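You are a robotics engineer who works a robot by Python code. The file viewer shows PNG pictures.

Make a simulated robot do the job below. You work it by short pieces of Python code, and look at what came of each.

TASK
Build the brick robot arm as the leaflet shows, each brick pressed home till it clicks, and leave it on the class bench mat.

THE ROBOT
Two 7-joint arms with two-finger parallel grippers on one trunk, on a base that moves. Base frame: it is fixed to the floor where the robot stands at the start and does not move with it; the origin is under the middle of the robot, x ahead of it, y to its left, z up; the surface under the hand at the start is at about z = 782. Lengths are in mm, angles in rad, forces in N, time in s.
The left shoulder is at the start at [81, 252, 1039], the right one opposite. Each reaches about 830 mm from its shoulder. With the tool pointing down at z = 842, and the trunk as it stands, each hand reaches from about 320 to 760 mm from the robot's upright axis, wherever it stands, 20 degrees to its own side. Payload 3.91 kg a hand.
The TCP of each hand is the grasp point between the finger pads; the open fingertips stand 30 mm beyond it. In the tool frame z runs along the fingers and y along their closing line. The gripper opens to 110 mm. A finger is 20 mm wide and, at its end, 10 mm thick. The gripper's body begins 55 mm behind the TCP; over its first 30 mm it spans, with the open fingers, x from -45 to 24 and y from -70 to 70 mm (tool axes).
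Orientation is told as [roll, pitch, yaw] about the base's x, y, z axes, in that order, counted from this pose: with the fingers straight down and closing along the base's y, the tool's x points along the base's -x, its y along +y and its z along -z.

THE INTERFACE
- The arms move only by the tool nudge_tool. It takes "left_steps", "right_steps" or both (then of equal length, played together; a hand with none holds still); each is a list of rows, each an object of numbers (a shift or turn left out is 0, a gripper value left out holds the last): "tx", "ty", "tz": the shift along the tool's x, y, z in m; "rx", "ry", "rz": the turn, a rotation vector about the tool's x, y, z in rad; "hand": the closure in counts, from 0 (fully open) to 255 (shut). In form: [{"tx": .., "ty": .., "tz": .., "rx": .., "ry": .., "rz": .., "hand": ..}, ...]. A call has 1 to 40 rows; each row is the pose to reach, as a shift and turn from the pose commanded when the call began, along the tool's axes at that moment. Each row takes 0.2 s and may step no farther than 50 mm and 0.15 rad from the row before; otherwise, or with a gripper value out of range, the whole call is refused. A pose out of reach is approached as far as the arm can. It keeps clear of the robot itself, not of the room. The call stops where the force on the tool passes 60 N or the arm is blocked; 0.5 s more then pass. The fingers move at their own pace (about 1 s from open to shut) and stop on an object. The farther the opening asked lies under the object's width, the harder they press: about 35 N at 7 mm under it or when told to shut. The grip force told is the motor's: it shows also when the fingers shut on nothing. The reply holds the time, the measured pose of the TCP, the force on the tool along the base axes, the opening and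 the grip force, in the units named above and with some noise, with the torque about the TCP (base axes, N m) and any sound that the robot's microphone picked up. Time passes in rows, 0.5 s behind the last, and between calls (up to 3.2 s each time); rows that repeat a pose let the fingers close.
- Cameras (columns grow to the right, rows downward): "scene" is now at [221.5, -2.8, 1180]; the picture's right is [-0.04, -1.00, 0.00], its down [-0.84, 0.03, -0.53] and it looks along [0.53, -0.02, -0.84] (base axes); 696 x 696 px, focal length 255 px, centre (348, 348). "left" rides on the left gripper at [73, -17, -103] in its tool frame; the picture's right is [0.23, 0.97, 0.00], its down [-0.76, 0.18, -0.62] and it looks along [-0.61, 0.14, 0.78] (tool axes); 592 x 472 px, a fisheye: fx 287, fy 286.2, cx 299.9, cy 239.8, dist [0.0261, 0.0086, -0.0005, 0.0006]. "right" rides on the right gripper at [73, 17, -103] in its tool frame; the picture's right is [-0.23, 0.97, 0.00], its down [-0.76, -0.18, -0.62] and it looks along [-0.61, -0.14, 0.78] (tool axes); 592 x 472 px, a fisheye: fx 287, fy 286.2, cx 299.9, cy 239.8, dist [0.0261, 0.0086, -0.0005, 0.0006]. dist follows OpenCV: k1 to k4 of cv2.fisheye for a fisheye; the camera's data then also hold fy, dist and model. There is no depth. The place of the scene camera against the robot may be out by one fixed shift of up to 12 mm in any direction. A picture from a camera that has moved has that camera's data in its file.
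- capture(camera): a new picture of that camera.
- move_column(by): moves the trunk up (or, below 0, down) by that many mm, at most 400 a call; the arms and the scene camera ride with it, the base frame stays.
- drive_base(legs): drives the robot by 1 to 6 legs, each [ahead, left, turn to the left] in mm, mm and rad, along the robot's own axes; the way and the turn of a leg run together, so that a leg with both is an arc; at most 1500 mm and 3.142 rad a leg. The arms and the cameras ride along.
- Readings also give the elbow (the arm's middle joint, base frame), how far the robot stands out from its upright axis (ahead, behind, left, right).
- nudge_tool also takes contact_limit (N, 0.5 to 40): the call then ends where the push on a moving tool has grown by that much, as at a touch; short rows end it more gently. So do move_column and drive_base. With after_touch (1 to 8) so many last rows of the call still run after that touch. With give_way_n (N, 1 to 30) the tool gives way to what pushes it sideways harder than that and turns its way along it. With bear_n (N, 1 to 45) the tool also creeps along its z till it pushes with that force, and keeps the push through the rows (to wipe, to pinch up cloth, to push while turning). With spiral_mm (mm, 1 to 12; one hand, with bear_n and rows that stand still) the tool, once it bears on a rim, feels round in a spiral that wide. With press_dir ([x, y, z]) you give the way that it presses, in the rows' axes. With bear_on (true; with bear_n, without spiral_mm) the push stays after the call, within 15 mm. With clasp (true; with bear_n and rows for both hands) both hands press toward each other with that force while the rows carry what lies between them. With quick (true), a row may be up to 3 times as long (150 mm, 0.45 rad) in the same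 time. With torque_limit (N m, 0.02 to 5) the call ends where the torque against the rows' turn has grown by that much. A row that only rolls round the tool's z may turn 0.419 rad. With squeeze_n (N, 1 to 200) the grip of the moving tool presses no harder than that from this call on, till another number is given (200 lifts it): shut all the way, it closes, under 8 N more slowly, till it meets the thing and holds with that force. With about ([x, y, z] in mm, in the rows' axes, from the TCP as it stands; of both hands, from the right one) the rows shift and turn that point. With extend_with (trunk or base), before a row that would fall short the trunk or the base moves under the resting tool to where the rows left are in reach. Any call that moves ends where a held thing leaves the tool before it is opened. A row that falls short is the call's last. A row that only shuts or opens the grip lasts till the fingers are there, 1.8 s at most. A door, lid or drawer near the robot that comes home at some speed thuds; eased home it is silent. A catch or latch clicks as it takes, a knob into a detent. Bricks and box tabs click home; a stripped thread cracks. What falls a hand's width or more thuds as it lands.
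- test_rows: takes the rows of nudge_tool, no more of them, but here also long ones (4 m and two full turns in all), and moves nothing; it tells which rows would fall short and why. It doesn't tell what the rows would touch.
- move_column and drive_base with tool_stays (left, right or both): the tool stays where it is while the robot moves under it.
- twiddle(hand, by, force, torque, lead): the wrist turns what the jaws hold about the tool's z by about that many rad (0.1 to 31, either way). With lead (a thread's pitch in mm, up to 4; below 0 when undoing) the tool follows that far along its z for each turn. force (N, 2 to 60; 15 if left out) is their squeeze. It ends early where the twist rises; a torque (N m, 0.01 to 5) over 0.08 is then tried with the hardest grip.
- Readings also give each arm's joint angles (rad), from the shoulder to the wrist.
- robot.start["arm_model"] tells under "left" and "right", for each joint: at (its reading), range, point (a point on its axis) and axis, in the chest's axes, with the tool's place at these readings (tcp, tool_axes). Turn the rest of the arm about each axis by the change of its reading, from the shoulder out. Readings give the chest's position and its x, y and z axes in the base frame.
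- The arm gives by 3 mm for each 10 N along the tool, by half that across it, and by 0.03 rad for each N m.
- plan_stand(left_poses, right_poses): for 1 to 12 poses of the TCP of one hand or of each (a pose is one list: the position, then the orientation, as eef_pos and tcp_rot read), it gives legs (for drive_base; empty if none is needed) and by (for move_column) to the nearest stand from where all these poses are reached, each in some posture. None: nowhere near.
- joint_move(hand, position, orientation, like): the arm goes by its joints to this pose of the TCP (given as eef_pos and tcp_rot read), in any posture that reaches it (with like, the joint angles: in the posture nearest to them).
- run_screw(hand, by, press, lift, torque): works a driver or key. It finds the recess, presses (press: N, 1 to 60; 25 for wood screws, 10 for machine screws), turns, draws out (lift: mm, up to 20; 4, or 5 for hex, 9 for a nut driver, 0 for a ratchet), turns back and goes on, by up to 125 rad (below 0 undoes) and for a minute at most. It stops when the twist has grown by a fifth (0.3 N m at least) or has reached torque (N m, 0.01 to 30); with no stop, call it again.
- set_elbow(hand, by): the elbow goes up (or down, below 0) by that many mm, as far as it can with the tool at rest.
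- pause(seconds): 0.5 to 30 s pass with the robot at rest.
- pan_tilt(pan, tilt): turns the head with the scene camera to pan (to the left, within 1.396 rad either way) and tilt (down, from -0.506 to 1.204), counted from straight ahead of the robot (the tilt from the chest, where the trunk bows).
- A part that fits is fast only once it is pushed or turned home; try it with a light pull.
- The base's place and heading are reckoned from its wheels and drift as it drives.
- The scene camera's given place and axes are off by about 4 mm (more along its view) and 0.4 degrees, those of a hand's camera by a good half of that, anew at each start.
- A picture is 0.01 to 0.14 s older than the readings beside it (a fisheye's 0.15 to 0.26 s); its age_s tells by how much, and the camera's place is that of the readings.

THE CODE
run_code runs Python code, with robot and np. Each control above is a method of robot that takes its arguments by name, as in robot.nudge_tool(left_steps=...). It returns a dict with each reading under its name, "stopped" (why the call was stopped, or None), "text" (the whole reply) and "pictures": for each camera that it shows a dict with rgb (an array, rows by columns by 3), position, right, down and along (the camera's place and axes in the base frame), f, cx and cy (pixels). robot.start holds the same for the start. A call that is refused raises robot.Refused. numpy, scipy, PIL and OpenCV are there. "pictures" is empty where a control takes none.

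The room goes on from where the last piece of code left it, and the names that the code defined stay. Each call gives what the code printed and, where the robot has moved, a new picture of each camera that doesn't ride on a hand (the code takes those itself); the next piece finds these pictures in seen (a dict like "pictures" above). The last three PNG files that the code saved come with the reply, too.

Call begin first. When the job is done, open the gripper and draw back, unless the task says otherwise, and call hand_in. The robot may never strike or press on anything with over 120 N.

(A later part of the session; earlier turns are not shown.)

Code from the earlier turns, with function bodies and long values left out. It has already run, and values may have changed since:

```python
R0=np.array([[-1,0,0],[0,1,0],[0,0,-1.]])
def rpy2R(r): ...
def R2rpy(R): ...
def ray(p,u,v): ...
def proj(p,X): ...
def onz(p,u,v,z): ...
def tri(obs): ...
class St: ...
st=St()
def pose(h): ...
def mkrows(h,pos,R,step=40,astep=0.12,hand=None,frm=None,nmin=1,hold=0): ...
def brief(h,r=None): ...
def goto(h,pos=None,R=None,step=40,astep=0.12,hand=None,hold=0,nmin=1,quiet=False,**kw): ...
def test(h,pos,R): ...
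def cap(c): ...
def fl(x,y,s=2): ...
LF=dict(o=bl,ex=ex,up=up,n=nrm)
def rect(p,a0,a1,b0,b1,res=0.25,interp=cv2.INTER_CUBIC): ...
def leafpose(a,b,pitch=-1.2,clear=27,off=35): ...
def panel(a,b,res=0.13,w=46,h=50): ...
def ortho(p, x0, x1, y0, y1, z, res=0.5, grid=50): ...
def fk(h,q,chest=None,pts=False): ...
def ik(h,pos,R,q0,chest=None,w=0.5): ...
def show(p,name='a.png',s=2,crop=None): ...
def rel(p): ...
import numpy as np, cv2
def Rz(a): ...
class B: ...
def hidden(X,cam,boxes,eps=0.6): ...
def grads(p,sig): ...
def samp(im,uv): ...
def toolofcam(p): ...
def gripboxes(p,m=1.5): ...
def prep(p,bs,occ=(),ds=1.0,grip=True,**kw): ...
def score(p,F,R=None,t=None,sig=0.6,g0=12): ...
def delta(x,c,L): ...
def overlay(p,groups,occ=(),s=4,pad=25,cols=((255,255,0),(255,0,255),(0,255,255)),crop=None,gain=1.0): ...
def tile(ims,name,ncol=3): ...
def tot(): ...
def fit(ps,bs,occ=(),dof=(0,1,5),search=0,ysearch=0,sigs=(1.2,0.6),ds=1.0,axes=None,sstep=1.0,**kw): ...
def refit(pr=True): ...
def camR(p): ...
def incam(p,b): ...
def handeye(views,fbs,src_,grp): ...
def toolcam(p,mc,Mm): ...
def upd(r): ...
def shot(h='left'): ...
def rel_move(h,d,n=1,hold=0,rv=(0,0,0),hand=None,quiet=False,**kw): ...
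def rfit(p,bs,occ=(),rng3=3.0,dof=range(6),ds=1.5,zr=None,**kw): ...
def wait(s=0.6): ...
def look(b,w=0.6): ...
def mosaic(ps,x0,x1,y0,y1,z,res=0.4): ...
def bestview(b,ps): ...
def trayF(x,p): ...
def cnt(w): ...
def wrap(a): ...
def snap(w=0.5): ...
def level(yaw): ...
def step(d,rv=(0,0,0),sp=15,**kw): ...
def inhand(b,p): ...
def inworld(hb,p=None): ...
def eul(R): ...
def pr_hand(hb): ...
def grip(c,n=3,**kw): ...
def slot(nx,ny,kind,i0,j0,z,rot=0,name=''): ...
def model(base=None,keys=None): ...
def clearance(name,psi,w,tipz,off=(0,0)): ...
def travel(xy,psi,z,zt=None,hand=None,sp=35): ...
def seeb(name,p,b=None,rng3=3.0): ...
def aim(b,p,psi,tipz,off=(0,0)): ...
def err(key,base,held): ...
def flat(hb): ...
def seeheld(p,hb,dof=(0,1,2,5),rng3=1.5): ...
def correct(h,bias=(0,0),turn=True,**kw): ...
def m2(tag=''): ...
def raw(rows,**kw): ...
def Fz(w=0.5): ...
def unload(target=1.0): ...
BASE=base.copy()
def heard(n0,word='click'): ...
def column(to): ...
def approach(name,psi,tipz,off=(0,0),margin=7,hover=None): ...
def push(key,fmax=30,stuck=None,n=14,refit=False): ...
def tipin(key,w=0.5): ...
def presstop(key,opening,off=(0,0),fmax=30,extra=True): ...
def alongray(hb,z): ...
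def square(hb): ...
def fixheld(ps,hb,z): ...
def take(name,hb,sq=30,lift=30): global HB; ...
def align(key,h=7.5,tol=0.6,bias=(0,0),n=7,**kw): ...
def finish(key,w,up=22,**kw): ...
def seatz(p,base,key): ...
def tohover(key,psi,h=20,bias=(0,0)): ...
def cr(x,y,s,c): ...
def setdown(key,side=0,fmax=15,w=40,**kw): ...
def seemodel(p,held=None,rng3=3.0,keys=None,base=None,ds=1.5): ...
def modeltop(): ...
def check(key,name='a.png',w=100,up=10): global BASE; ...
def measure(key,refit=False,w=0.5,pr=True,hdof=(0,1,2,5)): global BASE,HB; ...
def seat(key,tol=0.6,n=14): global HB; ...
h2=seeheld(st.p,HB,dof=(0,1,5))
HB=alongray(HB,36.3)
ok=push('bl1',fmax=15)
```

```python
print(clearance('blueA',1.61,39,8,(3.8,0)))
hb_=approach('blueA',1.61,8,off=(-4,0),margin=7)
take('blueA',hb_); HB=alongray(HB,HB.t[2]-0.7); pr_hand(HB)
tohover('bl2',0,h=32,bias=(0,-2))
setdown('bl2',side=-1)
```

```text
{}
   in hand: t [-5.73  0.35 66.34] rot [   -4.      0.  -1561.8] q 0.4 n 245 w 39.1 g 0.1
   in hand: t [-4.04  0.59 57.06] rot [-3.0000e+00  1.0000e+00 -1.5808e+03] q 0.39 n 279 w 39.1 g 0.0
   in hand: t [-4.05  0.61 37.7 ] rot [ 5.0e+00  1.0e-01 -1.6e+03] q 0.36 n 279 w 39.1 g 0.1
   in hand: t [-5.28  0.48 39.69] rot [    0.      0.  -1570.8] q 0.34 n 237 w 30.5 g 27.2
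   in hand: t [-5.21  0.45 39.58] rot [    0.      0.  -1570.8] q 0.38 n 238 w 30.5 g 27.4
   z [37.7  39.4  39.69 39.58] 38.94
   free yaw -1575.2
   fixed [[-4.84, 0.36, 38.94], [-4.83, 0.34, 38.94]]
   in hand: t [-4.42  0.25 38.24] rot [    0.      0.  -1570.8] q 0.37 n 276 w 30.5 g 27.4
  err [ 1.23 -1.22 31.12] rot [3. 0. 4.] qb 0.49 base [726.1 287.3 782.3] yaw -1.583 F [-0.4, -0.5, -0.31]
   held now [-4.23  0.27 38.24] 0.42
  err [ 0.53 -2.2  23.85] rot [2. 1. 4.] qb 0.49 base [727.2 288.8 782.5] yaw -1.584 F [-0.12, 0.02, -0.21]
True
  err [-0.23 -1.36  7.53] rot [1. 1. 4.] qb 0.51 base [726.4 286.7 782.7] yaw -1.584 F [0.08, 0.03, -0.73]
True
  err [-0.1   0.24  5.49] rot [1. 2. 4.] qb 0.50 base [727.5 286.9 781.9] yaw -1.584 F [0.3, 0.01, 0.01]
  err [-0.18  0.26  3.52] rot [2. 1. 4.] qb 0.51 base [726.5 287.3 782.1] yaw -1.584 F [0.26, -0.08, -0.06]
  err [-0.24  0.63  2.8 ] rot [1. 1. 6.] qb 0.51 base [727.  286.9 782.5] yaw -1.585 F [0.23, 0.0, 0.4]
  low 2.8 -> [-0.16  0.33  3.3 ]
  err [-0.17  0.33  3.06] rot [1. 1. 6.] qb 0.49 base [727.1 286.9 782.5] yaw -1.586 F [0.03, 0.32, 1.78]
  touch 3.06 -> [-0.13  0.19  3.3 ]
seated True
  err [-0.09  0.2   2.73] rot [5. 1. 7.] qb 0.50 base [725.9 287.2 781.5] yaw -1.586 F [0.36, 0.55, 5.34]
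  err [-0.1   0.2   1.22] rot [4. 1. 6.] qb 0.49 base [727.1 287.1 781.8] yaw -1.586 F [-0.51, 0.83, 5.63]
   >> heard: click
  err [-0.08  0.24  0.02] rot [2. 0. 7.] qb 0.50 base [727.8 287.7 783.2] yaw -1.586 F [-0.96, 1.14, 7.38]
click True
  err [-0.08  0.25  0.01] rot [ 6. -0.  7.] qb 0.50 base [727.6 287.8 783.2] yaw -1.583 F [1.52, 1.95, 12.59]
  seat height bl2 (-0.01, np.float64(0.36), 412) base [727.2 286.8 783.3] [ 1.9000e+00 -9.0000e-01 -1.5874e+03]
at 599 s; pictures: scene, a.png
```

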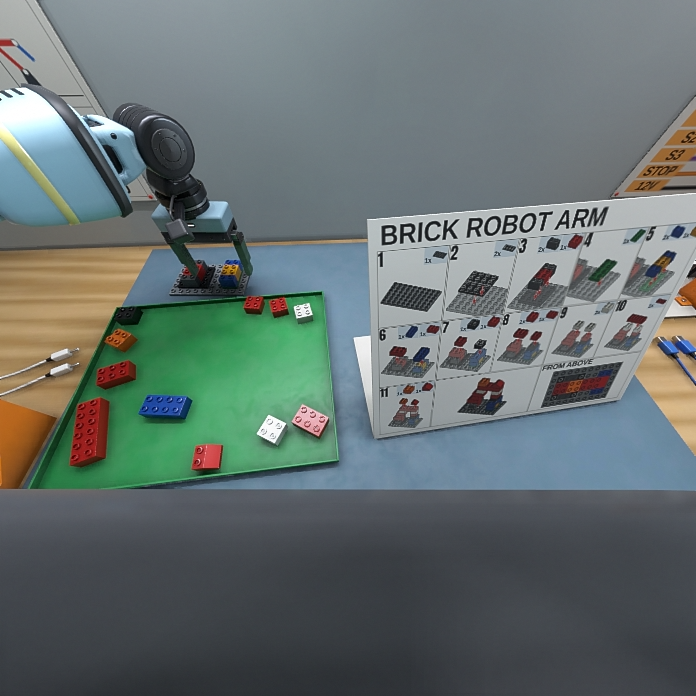

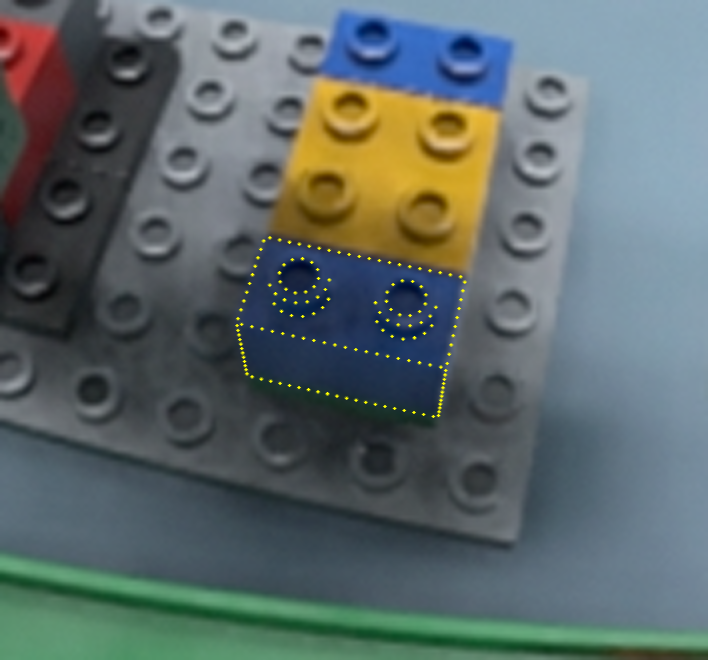

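```python
travel([540,275],-1.0,890); column(1130)
hb_=approach('blue24',-1.62,8,margin=8)
take('blue24',hb_)
travel([520,270],-0.8,900); column(1065)
st.safe=900
tohover('b24',0,h=18)
tile([overlay(st.p,[model(st.base),[st.held]],s=3,gain=1.3,pad=10)],'a.png')
```

```text
trunk [118.2, -1.7, 1123.3] [539.8, 275.4, 888.1] [278.2, -499.6, 992.5] None
   in hand: t [-0.91 -0.92 64.79] rot [-0.  3. -7.] q 0.56 n 593 w 40.1 g 0.1
   in hand: t [-1.34  0.66 57.46] rot [ 0.  -7.  -0.7] q 0.56 n 593 w 40.1 g 0.0
   in hand: t [ 0.59 -0.57 37.89] rot [-3.   3.  -0.9] q 0.56 n 593 w 40.1 g 0.2
   in hand: t [ 0.23  0.26 38.33] rot [0. 0. 0.] q 0.57 n 738 w 30.7 g 27.7
   in hand: t [ 0.29  0.22 38.23] rot [0. 0. 0.] q 0.54 n 740 w 30.7 g 27.8
   z [37.89 39.2  38.33 38.23] 38.35
   free yaw -7.0
   fixed [[0.22, 0.26, 38.35], [0.22, 0.24, 38.35]]
trunk [127.6, -2.2, 1072.9] [521.5, 269.5, 900.2] [279.1, -500.6, 937.4] None
  err [ 1.1  -0.31 17.83] rot [-8.  1. -2.] qb 0.46 base [727.3 287.6 782.2] yaw -1.585 F [-0.04, -0.05, 0.07]
   held now [ 0.27  0.35 38.36] 0.46
at 621 s; pictures: scene, a.png
```

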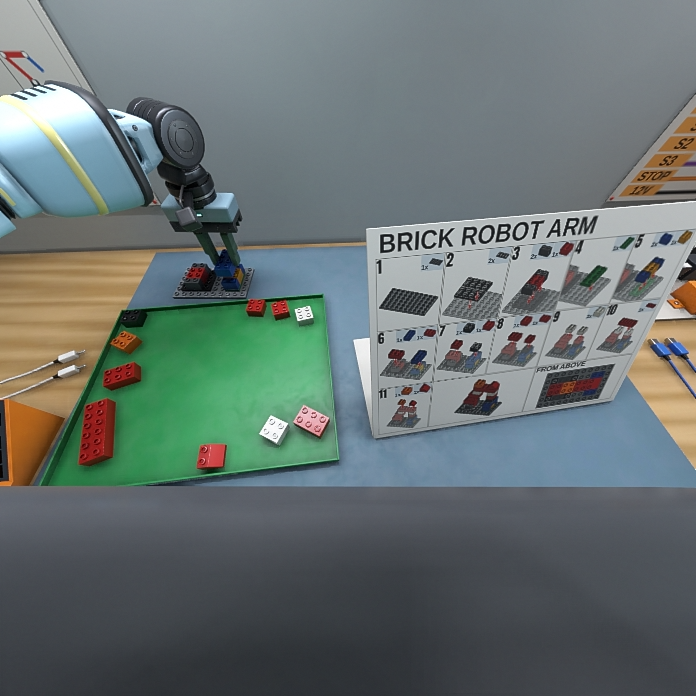

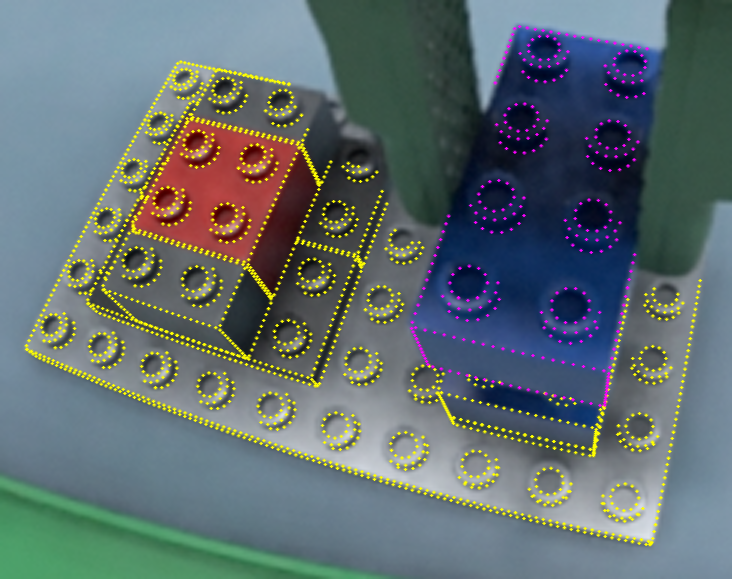

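```python
def square(hb):
    hb=flat(hb); M=R0.T@hb.R; y=np.round(np.arctan2(M[1,0],M[0,0])/(np.pi/2))*np.pi/2; hb.R=R0@Rz(y-0.004); return hb
HB=square(HB); measure('b24',w=0)
setdown('b24',fmax=30)
```

```text
err [ 1.11 -0.32 17.87] rot [-8.  1. -6.] qb 0.46 base [727.4 287.7 782.1] yaw -1.585 F [-0.04, -0.05, 0.07]
  err [-0.29 -0.18  6.84] rot [-3.  5.  4.] qb 0.46 base [726.9 287.4 782.4] yaw -1.585 F [0.23, 0.1, 0.0]
True
  err [-0.39 -0.05  4.55] rot [-4.  4.  4.] qb 0.46 base [726.5 287.2 782.6] yaw -1.586 F [-0.19, 0.07, -0.08]
  err [-0.04  0.17  3.51] rot [-4.  5.  3.] qb 0.47 base [727.2 287.4 782.5] yaw -1.585 F [0.21, 0.04, 1.1]
  err [0.01 0.17 3.32] rot [-4.  7.  4.] qb 0.47 base [727.2 287.5 782.5] yaw -1.585 F [0.6, 2.16, 2.47]
  touch 3.32 -> [0.01 0.17 3.32]
seated True
  err [0.01 0.17 2.99] rot [-0.  6.  4.] qb 0.47 base [727.2 286.9 782.5] yaw -1.586 F [2.55, 2.13, 7.42]
  err [0.01 0.2  2.82] rot [1. 6. 4.] qb 0.47 base [726.6 287.  782.3] yaw -1.586 F [1.21, 2.66, 12.48]
  err [0.   0.2  2.68] rot [2. 6. 4.] qb 0.48 base [726.6 286.9 782.3] yaw -1.586 F [1.17, 3.05, 15.72]
  err [0.   0.21 2.47] rot [2. 6. 4.] qb 0.46 base [726.4 287.  782.3] yaw -1.584 F [1.12, 3.11, 17.92]
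  err [0.02 0.24 2.31] rot [3. 7. 5.] qb 0.47 base [726.4 286.9 782.4] yaw -1.585 F [-0.04, 3.6, 20.55]
   >> heard: click
  err [ 0.01  0.12 -0.14] rot [3. 5. 4.] qb 0.46 base [726.1 286.4 782.3] yaw -1.584 F [-1.34, 4.1, 21.35]
click True
  err [ 0.01  0.11 -0.16] rot [3. 4. 4.] qb 0.46 base [726.1 286.4 782.2] yaw -1.583 F [-1.6, 3.83, 24.54]
  seat height b24 (-0.37, np.float64(0.46), 998) base [726.1 286.6 781.9] [ 2.1000e+00  9.0000e-01 -1.5845e+03]
at 643 s; pictures: scene, a.png
```

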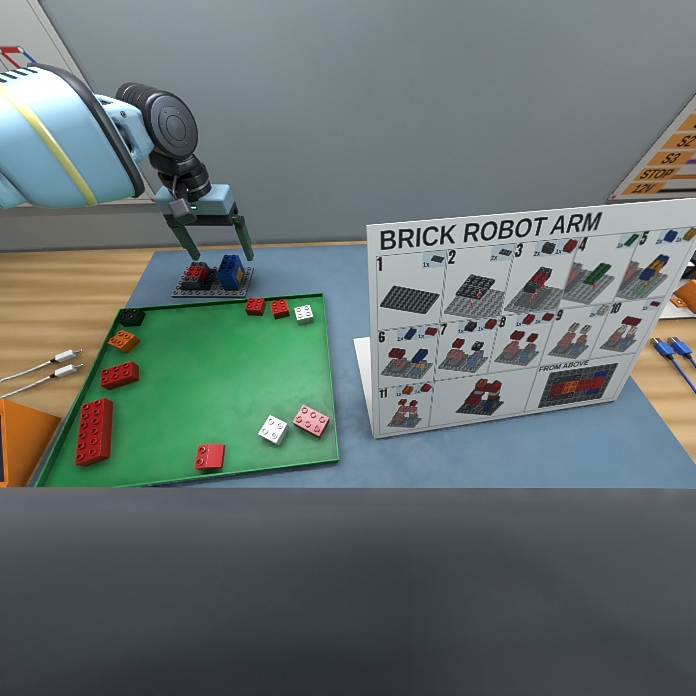

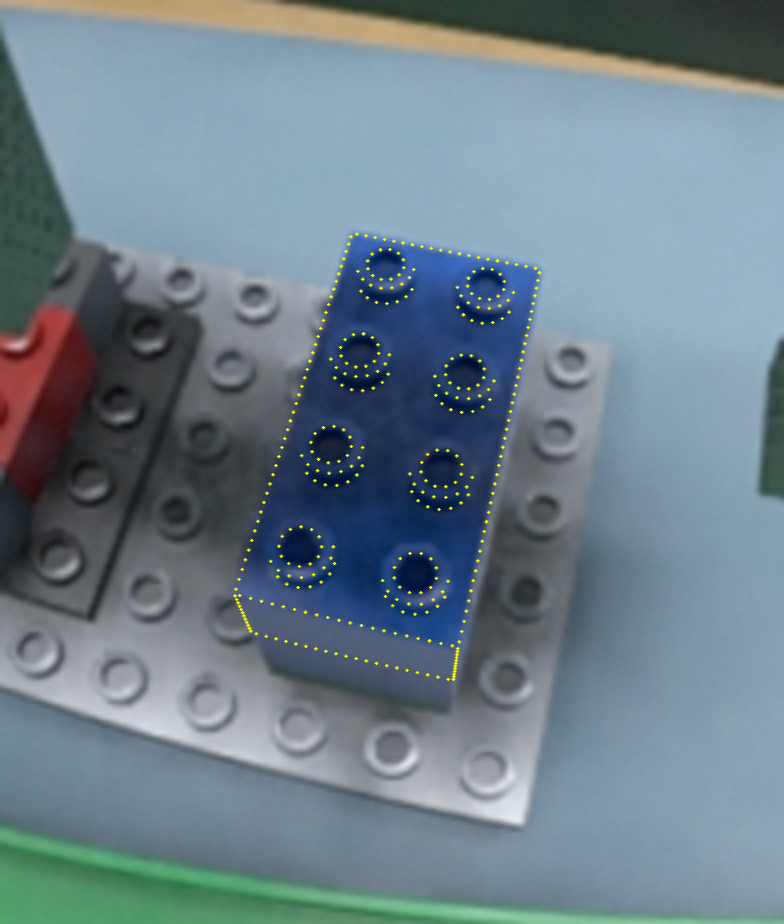

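```python
hb_=approach('red23A',0.39,8,margin=8)
take('red23A',hb_)
tohover('r23a',0,h=18)
tile([overlay(st.p,[model(st.base),[st.held]],s=3,gain=1.3,pad=10)],'b.png')
setdown('r23a',fmax=22,w=56)
```

```text
in hand: t [ 0.64 -0.69 64.75] rot [    2.     -3.  -1564.9] q 0.47 n 493 w 55.3 g 0.0
   in hand: t [-9.000e-01  4.000e-02  5.799e+01] rot [    5.      5.  -1574.7] q 0.47 n 493 w 55.3 g 0.0
   in hand: t [ 0.94 -0.5  37.13] rot [-1.0000e+00  1.0000e+00 -1.5735e+03] q 0.46 n 493 w 55.3 g 0.0
   in hand: t [ 0.44  0.35 38.25] rot [   -3.     -0.  -1574.2] q 0.46 n 493 w 55.3 g 0.0
   in hand: t [ 0.36  0.16 38.34] rot [    0.      0.  -1574.8] q 0.47 n 632 w 46.4 g 27.0
   in hand: t [ 0.13  0.22 38.66] rot [    0.      0.  -1574.8] q 0.47 n 632 w 46.4 g 27.1
   z [38.25 38.   38.34 38.66] 38.3
   free yaw -1575.2
   fixed [[0.37, 0.16, 38.3], [0.32, 0.17, 38.3]]
  err [-0.82  0.88 16.9 ] rot [-4.  0.  2.] qb 0.47 base [726.1 286.6 783.3] yaw -1.584 F [0.33, 0.24, -0.23]
   held now [ 0.29  0.19 38.3 ] 0.47
  err [-0.35 -0.48  7.37] rot [-7. -1.  0.] qb 0.45 base [726.3 287.1 782.9] yaw -1.583 F [-0.43, -0.21, -0.09]
True
  err [-0.64  0.24  3.78] rot [-7. -0.  1.] qb 0.47 base [727.  287.8 782.8] yaw -1.584 F [-0.14, 0.18, -0.04]
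  err [0.28 0.17 3.77] rot [-7. -1.  1.] qb 0.46 base [726.2 285.5 781.7] yaw -1.583 F [-0.33, -0.17, 0.2]
  err [ 0.46 -0.13  3.57] rot [-5. -1.  1.] qb 0.47 base [725.3 287.1 782.3] yaw -1.584 F [1.36, 0.6, 1.55]
  touch 3.57 -> [ 0.46 -0.13  3.57]
seated True
  err [-0.13  0.18  2.76] rot [-6. -2. -2.] qb 0.46 base [724.8 286.2 782.4] yaw -1.582 F [-0.37, 0.74, 6.0]
  err [-0.13  0.2   2.46] rot [-5. -3. -3.] qb 0.46 base [724.8 286.2 782.5] yaw -1.580 F [-0.56, 0.28, 8.84]
  err [-0.15  0.2   0.08] rot [-6. -5. -3.] qb 0.47 base [725.7 286.8 782.4] yaw -1.580 F [-0.62, -0.48, 8.89]
   >> heard: click
  err [-0.15  0.18 -0.35] rot [-6. -4. -3.] qb 0.48 base [725.7 286.7 782.3] yaw -1.580 F [-0.64, -0.24, 10.68]
click True
  err [-0.14  0.19 -0.39] rot [-6. -4. -3.] qb 0.47 base [725.7 286.7 782.3] yaw -1.580 F [-1.26, 0.4, 18.16]
  seat height r23a (-0.03, np.float64(0.42), 828) base [724.6 287.9 782.3] [ 1.9000e+00 -2.0000e-01 -1.5826e+03]
at 678 s; pictures: scene, b.png, a.png
```

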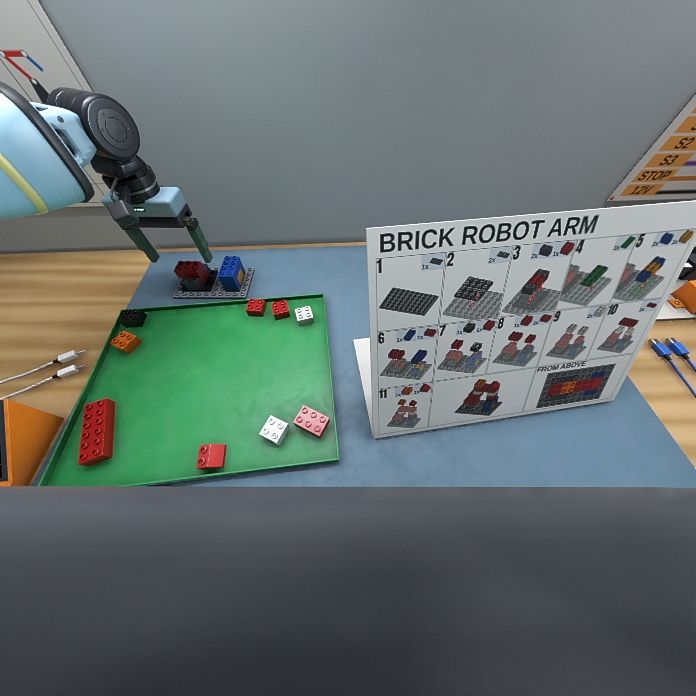

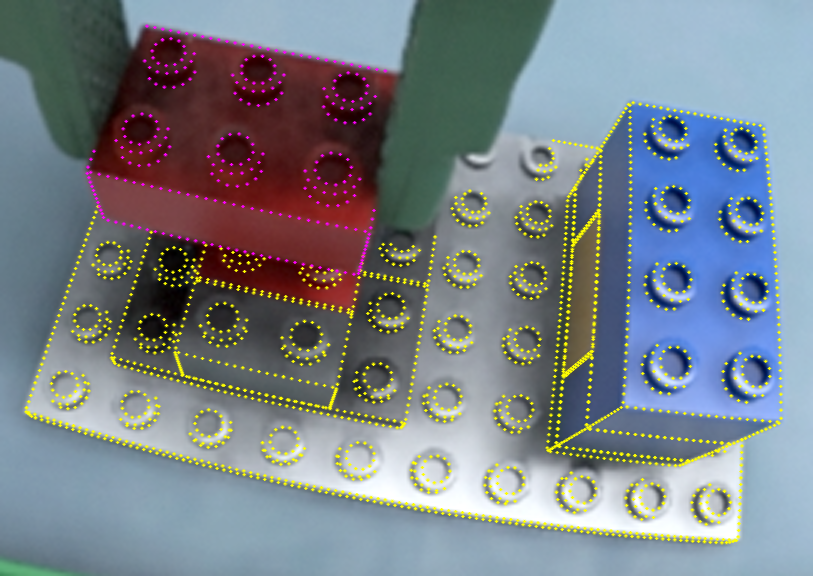

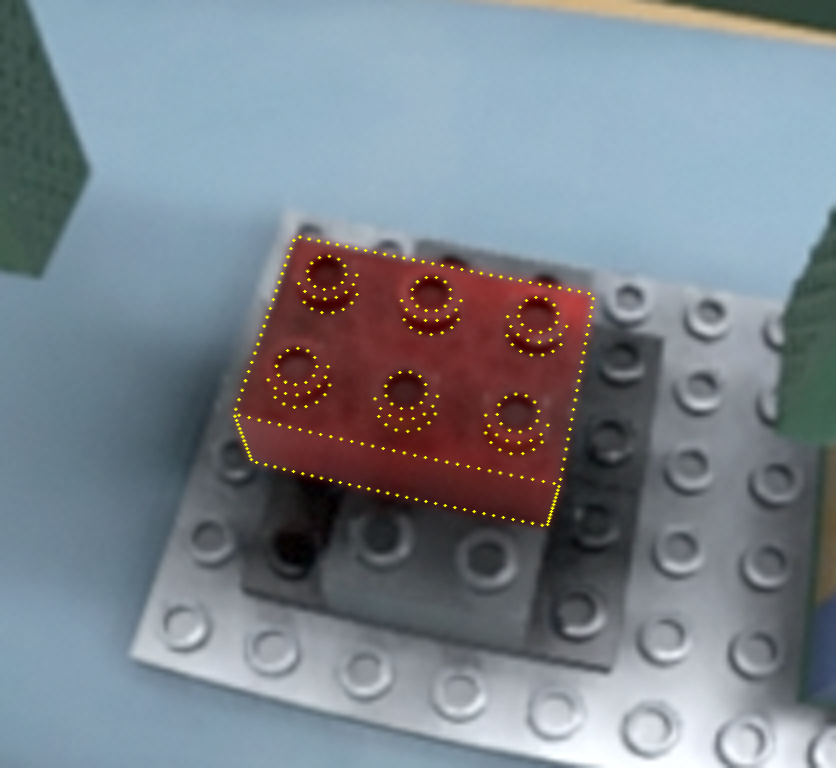

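```python
hb_=approach('black22',0.08,11,margin=8)
take('black22',hb_)
tohover('k22',0,h=18)
tile([overlay(st.pk,[[inworld(HB,st.pk)]],s=3,gain=1.5),overlay(st.p,[model(st.base),[st.held]],s=3,gain=1.3,pad=10)],'b.png')
```

```text
in hand: t [ 0.86 -0.72 65.25] rot [ 1.  -1.  -1.3] q 0.39 n 361 w 39.8 g 0.0
   in hand: t [-0.45  0.14 57.08] rot [ 1.  -1.  -1.1] q 0.4 n 361 w 39.8 g 0.0
   in hand: t [ 0.84  0.84 40.78] rot [ 1.  -1.   0.8] q 0.38 n 361 w 39.8 g 0.1
   in hand: t [ 1.2   0.18 40.45] rot [ 0.  0. -4.] q 0.35 n 440 w 30.8 g 28.0
   in hand: t [ 0.77  0.31 41.53] rot [ 0.  0. -4.] q 0.4 n 438 w 30.8 g 27.4
   z [40.78 42.3  40.45 41.53] 41.21
   free yaw -3.9
   fixed [[0.79, 0.3, 41.21], [0.93, 0.28, 41.21]]
  err [-2.01 -0.85 19.26] rot [-4. -7. -3.] qb 0.43 base [725.1 286.6 782.1] yaw -1.580 F [0.1, 0.21, 0.15]
   held now [ 0.9   0.32 41.21] 0.43
at 692 s; pictures: scene, b.png
```

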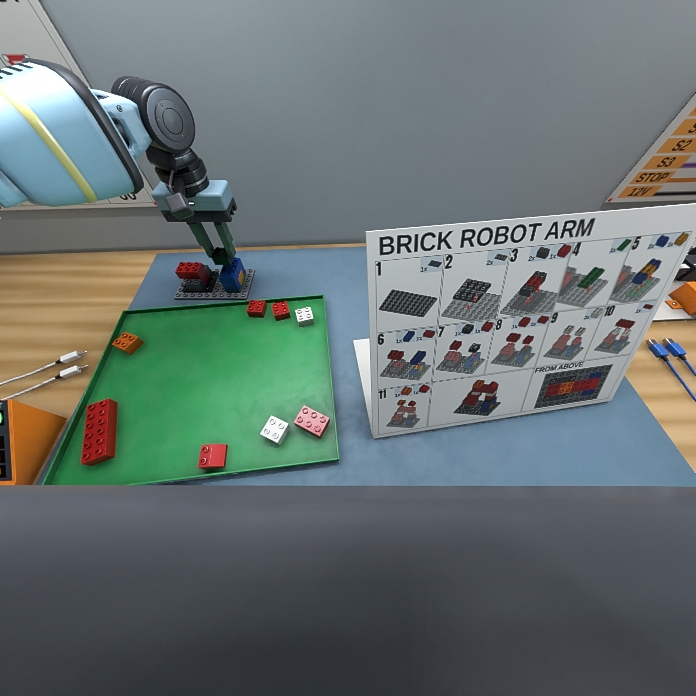

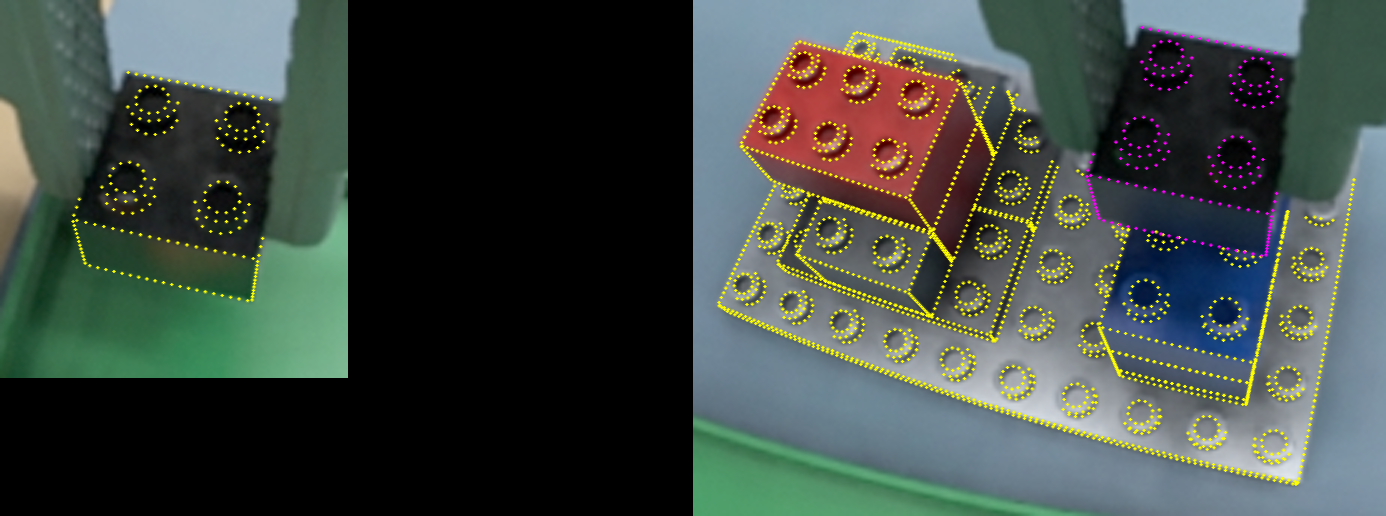

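```python
setdown('k22',fmax=20)
```

```text
err [0.54 0.18 8.97] rot [-1. -8. -4.] qb 0.44 base [725.2 286.9 782.4] yaw -1.579 F [-0.37, 0.0, 0.09]
  err [-0.64  0.22  6.76] rot [-2.  2. -3.] qb 0.44 base [725.4 287.2 782.2] yaw -1.579 F [0.56, 0.07, 0.2]
True
  err [0.09 0.04 3.64] rot [-2.  7. -2.] qb 0.44 base [725.8 286.4 782.5] yaw -1.579 F [-0.25, 1.02, 1.5]
  touch 3.64 -> [0.09 0.04 3.64]
seated True
  err [0.05 0.04 3.26] rot [-2.  6. -2.] qb 0.44 base [725.  286.2 782.4] yaw -1.581 F [0.17, 0.57, 3.29]
  err [0.06 0.08 2.87] rot [-1.  6. -1.] qb 0.43 base [725.  286.2 782.5] yaw -1.581 F [-0.05, 1.0, 7.38]
  err [0.04 0.11 2.7 ] rot [-1.  6. -1.] qb 0.44 base [725.  286.2 782.4] yaw -1.582 F [0.26, 1.05, 9.62]
  err [0.06 0.13 0.26] rot [-1.  6. -1.] qb 0.44 base [725.5 286.1 783.4] yaw -1.582 F [-0.19, 1.8, 9.85]
   >> heard: click
  err [-0.09  0.1  -0.08] rot [-3.  2. -2.] qb 0.44 base [725.4 286.2 783.4] yaw -1.581 F [-2.68, 1.82, 12.15]
click True
  err [-0.07  0.09 -0.05] rot [-2.  2. -2.] qb 0.44 base [725.4 286.2 783.4] yaw -1.580 F [-2.68, 2.05, 18.4]
  seat height k22 (-0.47, np.float64(0.49), 692) base [724.7 285.2 781.9] [ 1.0000e+00  1.0000e-01 -1.5755e+03]
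at 711 s; pictures: scene, a.png
```

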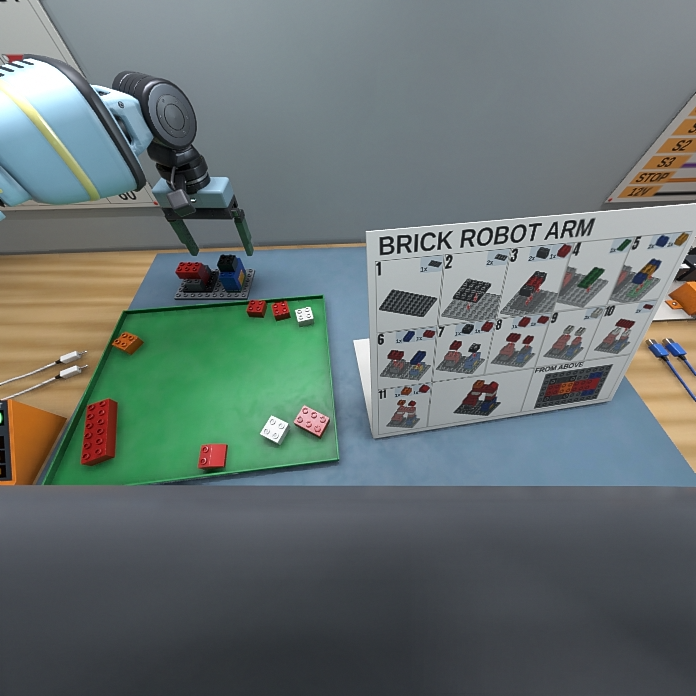

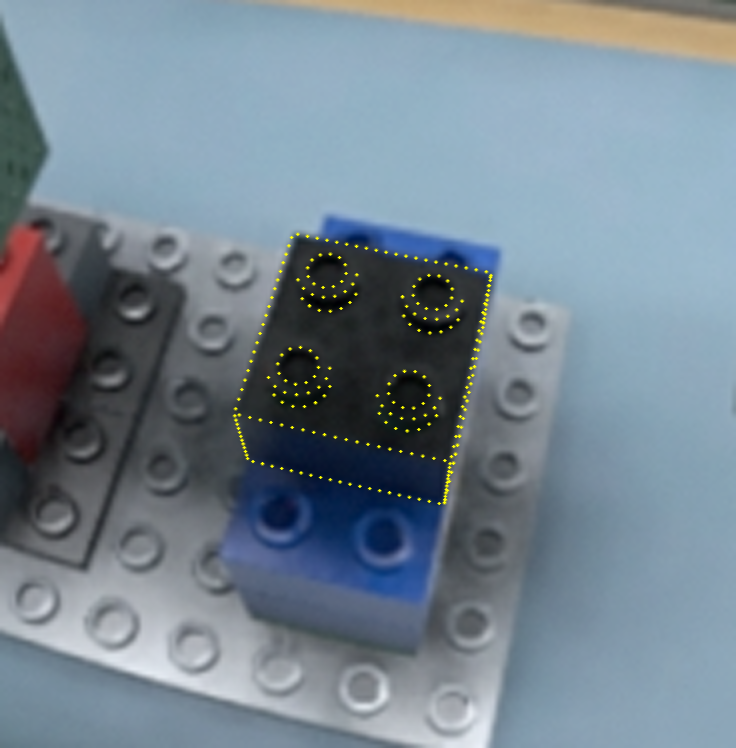

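```python
print(st.safe,clearance('red22B',-1.26,40,11))
hb_=approach('red22B',-1.26,10.5,margin=7)
take('red22B',hb_)
tohover('r2',0,h=18)
tile([overlay(st.p,[model(st.base),[st.held]],s=3,gain=1.3,pad=10)],'b.png')
setdown('r2',fmax=20)
```

```text
926.9 {'rim': np.float64(3.4)}
   in hand: t [-2.49  0.56 66.21] rot [  -6.    -2.  1573.9] q 0.54 n 361 w 38.4 g 0.1
   in hand: t [ 0.15  0.12 57.89] rot [   7.     3.  1567.3] q 0.53 n 361 w 38.4 g 0.0
   in hand: t [ 0.14  0.36 40.13] rot [   3.    -5.  1572.9] q 0.53 n 361 w 38.4 g 0.0
   in hand: t [ 0.05  0.34 40.8 ] rot [   0.     0.  1566.8] q 0.5 n 435 w 30.6 g 27.9
   in hand: t [ 0.15  0.23 40.59] rot [   0.     0.  1566.8] q 0.53 n 437 w 30.6 g 27.4
   z [40.13 40.9  40.8  40.59] 40.55
   free yaw 1576.3
   fixed [[0.17, 0.29, 40.55], [0.18, 0.22, 40.55]]
  err [ 0.89 -0.1  18.84] rot [-7. -5.  3.] qb 0.42 base [724.4 286.  782. ] yaw -1.578 F [-0.01, -0.08, -0.49]
   held now [ 0.19  0.3  40.55] 0.43
  err [ 1.45 -0.23  5.98] rot [-8. -4.  2.] qb 0.44 base [725.1 286.6 783.2] yaw -1.577 F [0.26, -0.08, 0.01]
  err [-0.66 -0.01  7.31] rot [ 2. -5. -6.] qb 0.44 base [725.2 286.6 781.9] yaw -1.578 F [-0.34, -0.05, -0.47]
True
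  err [-0.35 -0.09  3.78] rot [ 2. -6. -9.] qb 0.45 base [724.6 286.  783. ] yaw -1.575 F [-0.19, 0.38, 0.14]
  err [-0.36 -0.09  3.77] rot [ 1. -6. -9.] qb 0.43 base [724.6 286.1 783. ] yaw -1.575 F [0.23, 0.19, 0.06]
  err [-0.37 -0.06  3.32] rot [ 1. -6. -8.] qb 0.44 base [723.4 286.4 781.1] yaw -1.574 F [0.15, -0.04, 1.3]
  err [-0.37 -0.06  3.11] rot [ 2. -5. -8.] qb 0.44 base [723.4 286.5 781.1] yaw -1.574 F [0.12, 0.04, 3.88]
  touch 3.11 -> [-0.34 -0.17  3.3 ]
seated True
  err [-0.3  -0.12  2.96] rot [ 3. -5. -8.] qb 0.44 base [723.3 286.3 781.2] yaw -1.574 F [-0.37, 1.02, 7.41]
  err [-0.3  -0.1   2.77] rot [ 3. -5. -8.] qb 0.45 base [725.1 286.7 782.1] yaw -1.574 F [-0.23, 1.01, 9.12]
  err [-0.3  -0.1   0.45] rot [ 4. -5. -8.] qb 0.44 base [725.  286.1 782.7] yaw -1.574 F [-0.35, 1.29, 9.36]
  err [-0.3  -0.11  0.15] rot [ 3. -4. -7.] qb 0.44 base [725.  286.2 782.6] yaw -1.574 F [-0.15, 1.22, 12.0]
   >> heard: click
  err [-0.3  -0.12  0.15] rot [ 3. -3. -7.] qb 0.43 base [725.  286.1 782.7] yaw -1.575 F [-0.27, 1.17, 15.87]
click True
  err [-0.29 -0.01 -0.11] rot [ 2. -3. -6.] qb 0.44 base [725.6 284.5 782.8] yaw -1.574 F [-3.1, 1.51, 20.23]
  seat height r2 (0.0, np.float64(0.4), 608) base [724.5 285.8 781.7] [    3.7     5.2 -1575.1]
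at 748 s; pictures: scene, b.png, a.png
```

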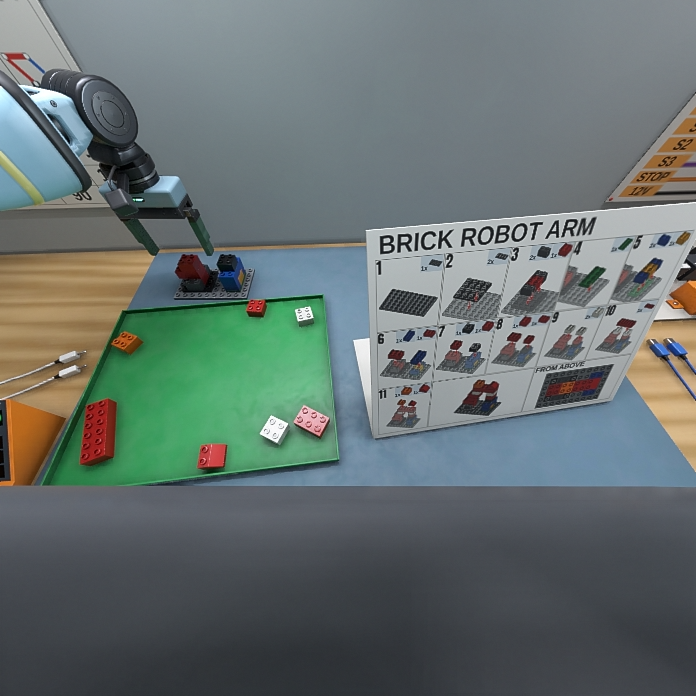

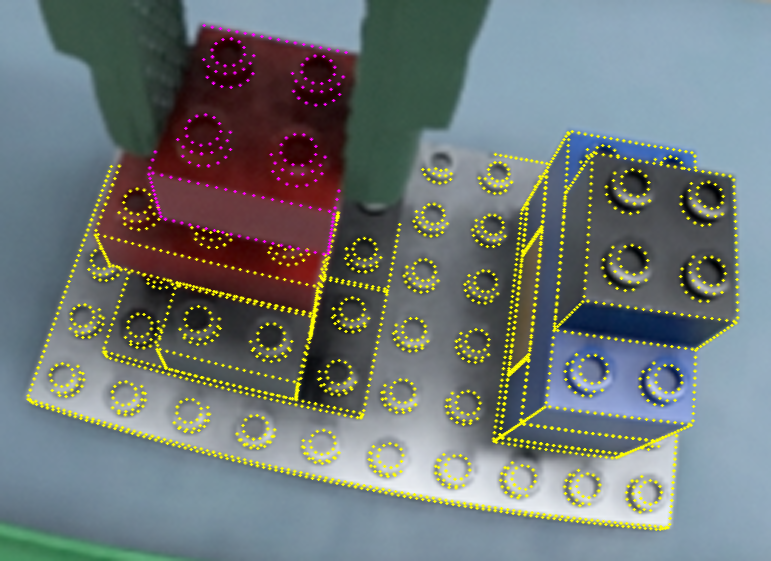

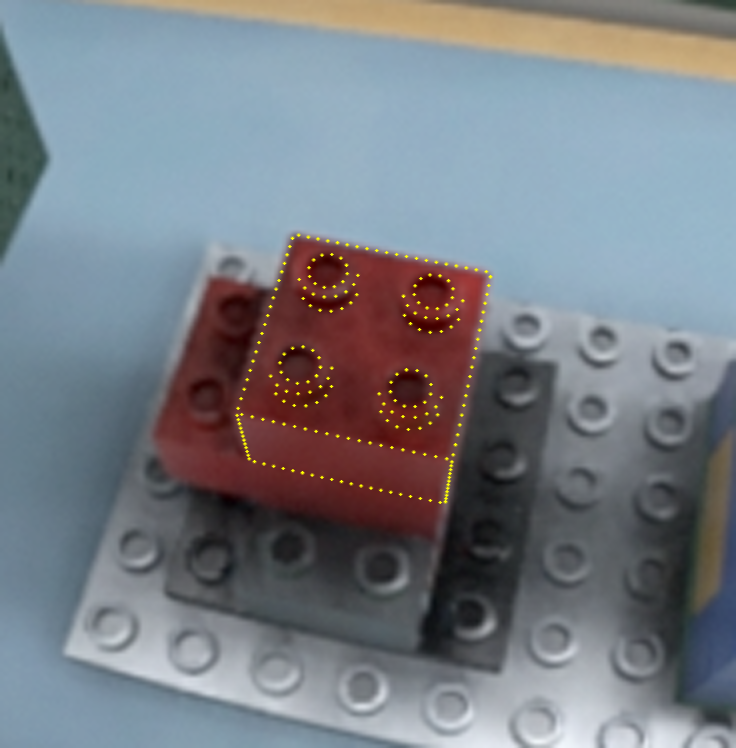

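```python
hb_=approach('red22C',-0.07,8,margin=8)
take('red22C',hb_)
tohover('r3',0,h=18)
tile([overlay(st.p,[model(st.base),[st.held]],s=3,gain=1.3,pad=10)],'b.png')
setdown('r3',fmax=20)
```

```text
in hand: t [ 0.15  0.59 66.52] rot [ 4.  -4.  -8.5] q 0.45 n 361 w 39.4 g 0.1
   in hand: t [ 0.42  0.12 57.18] rot [ 1.  5. -0.] q 0.42 n 361 w 39.4 g 0.1
   in hand: t [ 1.34 -0.36 35.83] rot [ 1.1  5.  14.2] q 0.42 n 361 w 39.4 g 0.1
   in hand: t [-0.24  0.91 39.09] rot [ 1.   5.  -2.1] q 0.42 n 361 w 39.4 g 0.1
   in hand: t [ 0.27 -0.53 37.04] rot [ 1.1  5.  13.9] q 0.41 n 361 w 39.4 g 0.1
   in hand: t [-0.51  0.22 38.31] rot [ 0.  0. -4.] q 0.41 n 436 w 30.8 g 27.1
   in hand: t [-0.99  0.42 39.3 ] rot [ 0.  0. -4.] q 0.46 n 435 w 30.8 g 27.1
   z [37.04 38.7  38.31 39.3 ] 38.19
   free yaw -6.0
   fixed [[-0.45, 0.2, 38.19], [-0.4, 0.26, 38.19]]
  err [ 0.3  -0.45 19.19] rot [-1. -3. -4.] qb 0.40 base [726.1 286.3 780.8] yaw -1.570 F [-0.14, 0.0, -0.13]
   held now [-0.38  0.21 38.19] 0.47
  err [-0.06  0.6   7.13] rot [-3. -3. -2.] qb 0.41 base [725.4 285.7 782.1] yaw -1.571 F [-0.47, 0.52, -0.24]
True
  err [-0.27  1.4   4.94] rot [-3. -3. -2.] qb 0.41 base [724.6 286.4 783.1] yaw -1.572 F [0.02, -0.13, 1.49]
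  touch 4.94 -> [-0.38  1.84  4.15]
  err [0.11 0.11 3.43] rot [-1. -2. -3.] qb 0.41 base [724.9 285.9 781.3] yaw -1.572 F [0.88, -0.13, 0.41]
  err [0.1  0.09 3.45] rot [-1. -5. -3.] qb 0.41 base [724.9 286.  781.3] yaw -1.571 F [0.47, -1.65, 2.06]
seated True
  err [0.07 0.11 3.04] rot [ 2. -5. -2.] qb 0.41 base [724.9 286.2 781.4] yaw -1.572 F [1.94, -1.97, 5.42]
  err [0.06 0.19 2.89] rot [-0. -6. -2.] qb 0.41 base [724.9 286.2 781.5] yaw -1.571 F [0.2, -2.3, 7.3]
  err [0.09 0.12 2.6 ] rot [ 1. -5. -3.] qb 0.41 base [725.9 287.  781.7] yaw -1.571 F [-0.46, -1.52, 10.87]
   >> heard: click
  err [ 0.01  0.19 -0.02] rot [ 0. -6. -3.] qb 0.41 base [725.2 287.1 781.5] yaw -1.571 F [-0.33, -1.82, 10.48]
click True
  err [ 0.03  0.17 -0.07] rot [ 1. -4. -2.] qb 0.42 base [725.4 287.3 781.6] yaw -1.572 F [-0.35, -1.3, 14.57]
  seat height r3 (-0.27, np.float64(0.51), 608) base [724.8 286.9 781.8] [    4.5     1.6 -1572. ]
at 783 s; pictures: scene, b.png, a.png
```

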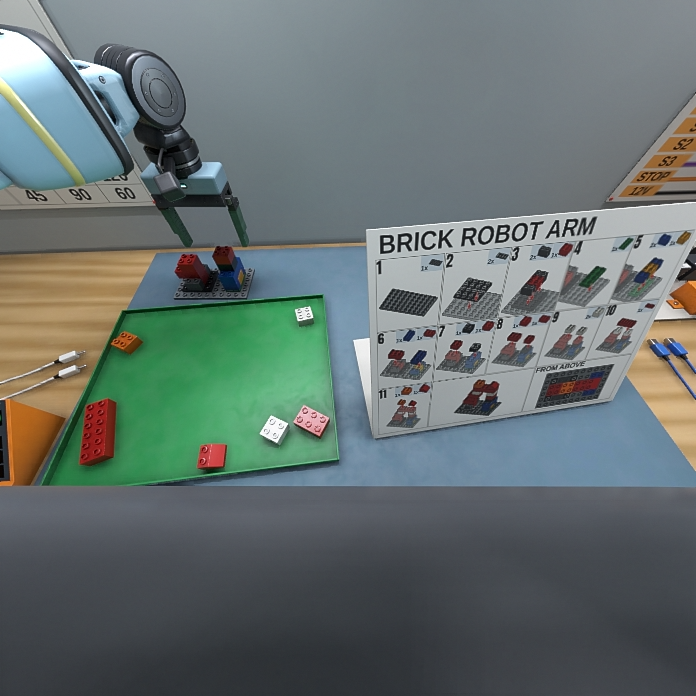

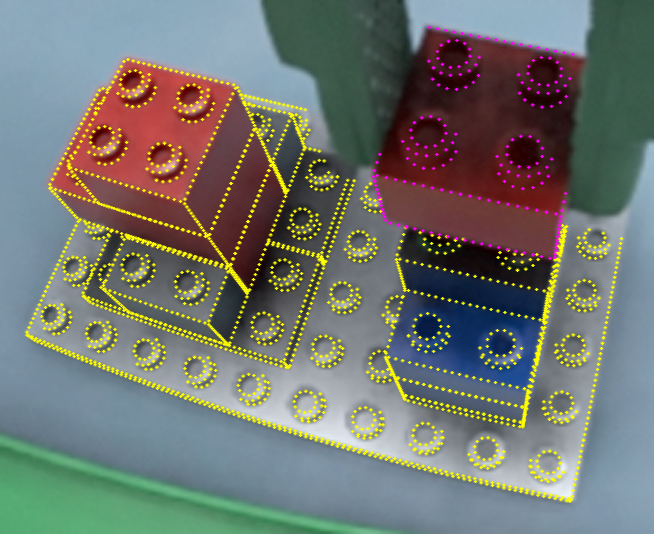

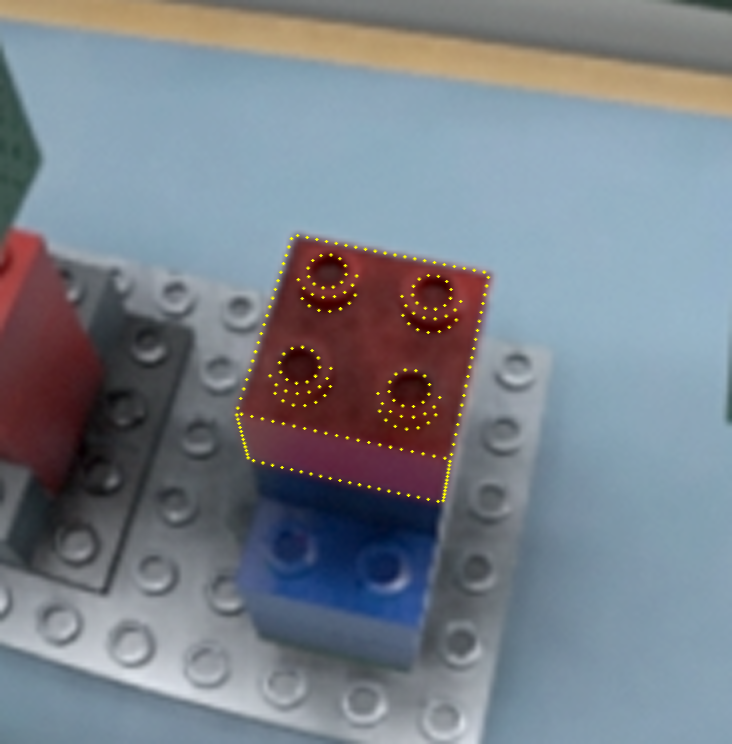

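```python
import re
travel([490,190],-0.47,st.safe); goto('left',[480,180,890],rpy2R([0,0,-0.47]),quiet=True); column(1130)
st.safe=885
print(robot.test_rows(left_steps=mkrows('left',[400,45,826],rpy2R([0,0,-0.47])))['text'])
travel([400,80],-0.47,870,hand=cnt(56)); p=snap()
print(st.r['left_joint angles'],st.r['left_elbow']); show(p,s=1.5)
```

```text
trunk [118.0, -0.7, 1126.4] [479.3, 179.2, 891.1] [279.2, -499.8, 990.8] None
every row is in reach
[2.059, 0.499, -1.763, 2.302, 1.433, -1.431, 1.353] [446.3, 380.0, 1109.2]
at 791 s; pictures: scene, a.png
```

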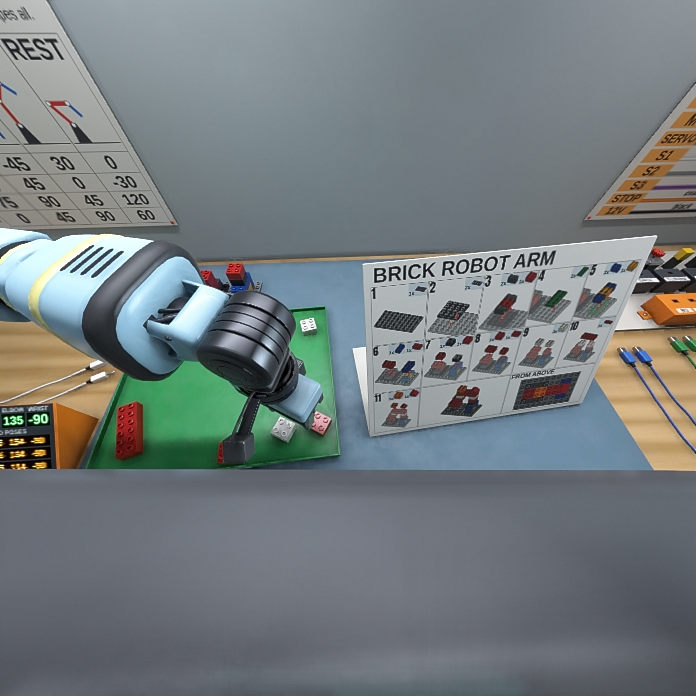

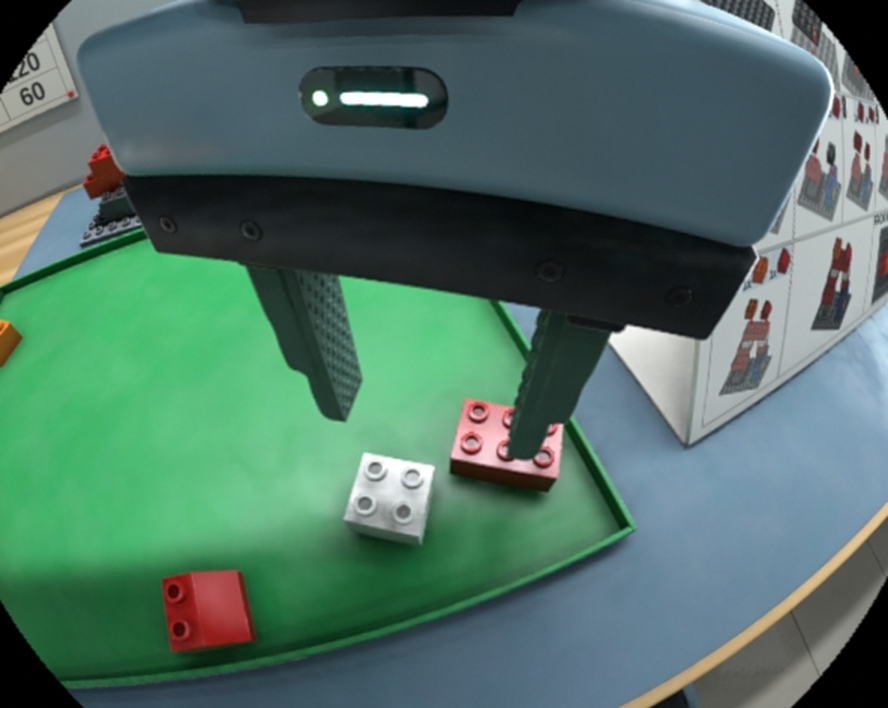

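```python
c=onz(p,*fl(689,445,1.5),782); print('leaflet corner',c)
R=rpy2R([0,0,-0.47]); edge=np.array([c+LF['up']*s for s in np.arange(0,310,5)])
for z in (826,851,870):
    q=(edge-np.array([400,45,z]))@R; m=q[:,2]<-55
    print(z,'gap to body',np.linalg.norm(np.maximum(0,np.c_[np.maximum(-45-q[m,0],q[m,0]-24),np.abs(q[m,1])-70]),axis=1).min().round(0))
st.safe=870
hb_=approach('red23B',-0.47,11,margin=7); show(st.p,s=1.5)
```

```text
leaflet corner [375.05391177 -59.13475037 782.        ]
826 gap to body 25.0
851 gap to body 36.0
870 gap to body 44.0
   in hand: t [ 0.23 -2.15 64.51] rot [ 1.0000e+00  1.0000e+00 -1.5713e+03] q 0.54 n 493 w 55.3 g 0.1
   in hand: t [-5.000e-02 -2.800e-01  5.751e+01] rot [ 1.0000e+00  1.0000e+00 -1.5703e+03] q 0.53 n 493 w 55.3 g 0.0
   in hand: t [4.000e-02 6.200e-01 4.139e+01] rot [ 1.0000e+00 -1.0000e+00 -1.5683e+03] q 0.51 n 493 w 55.3 g 0.1
at 796 s; pictures: scene, a.png
```

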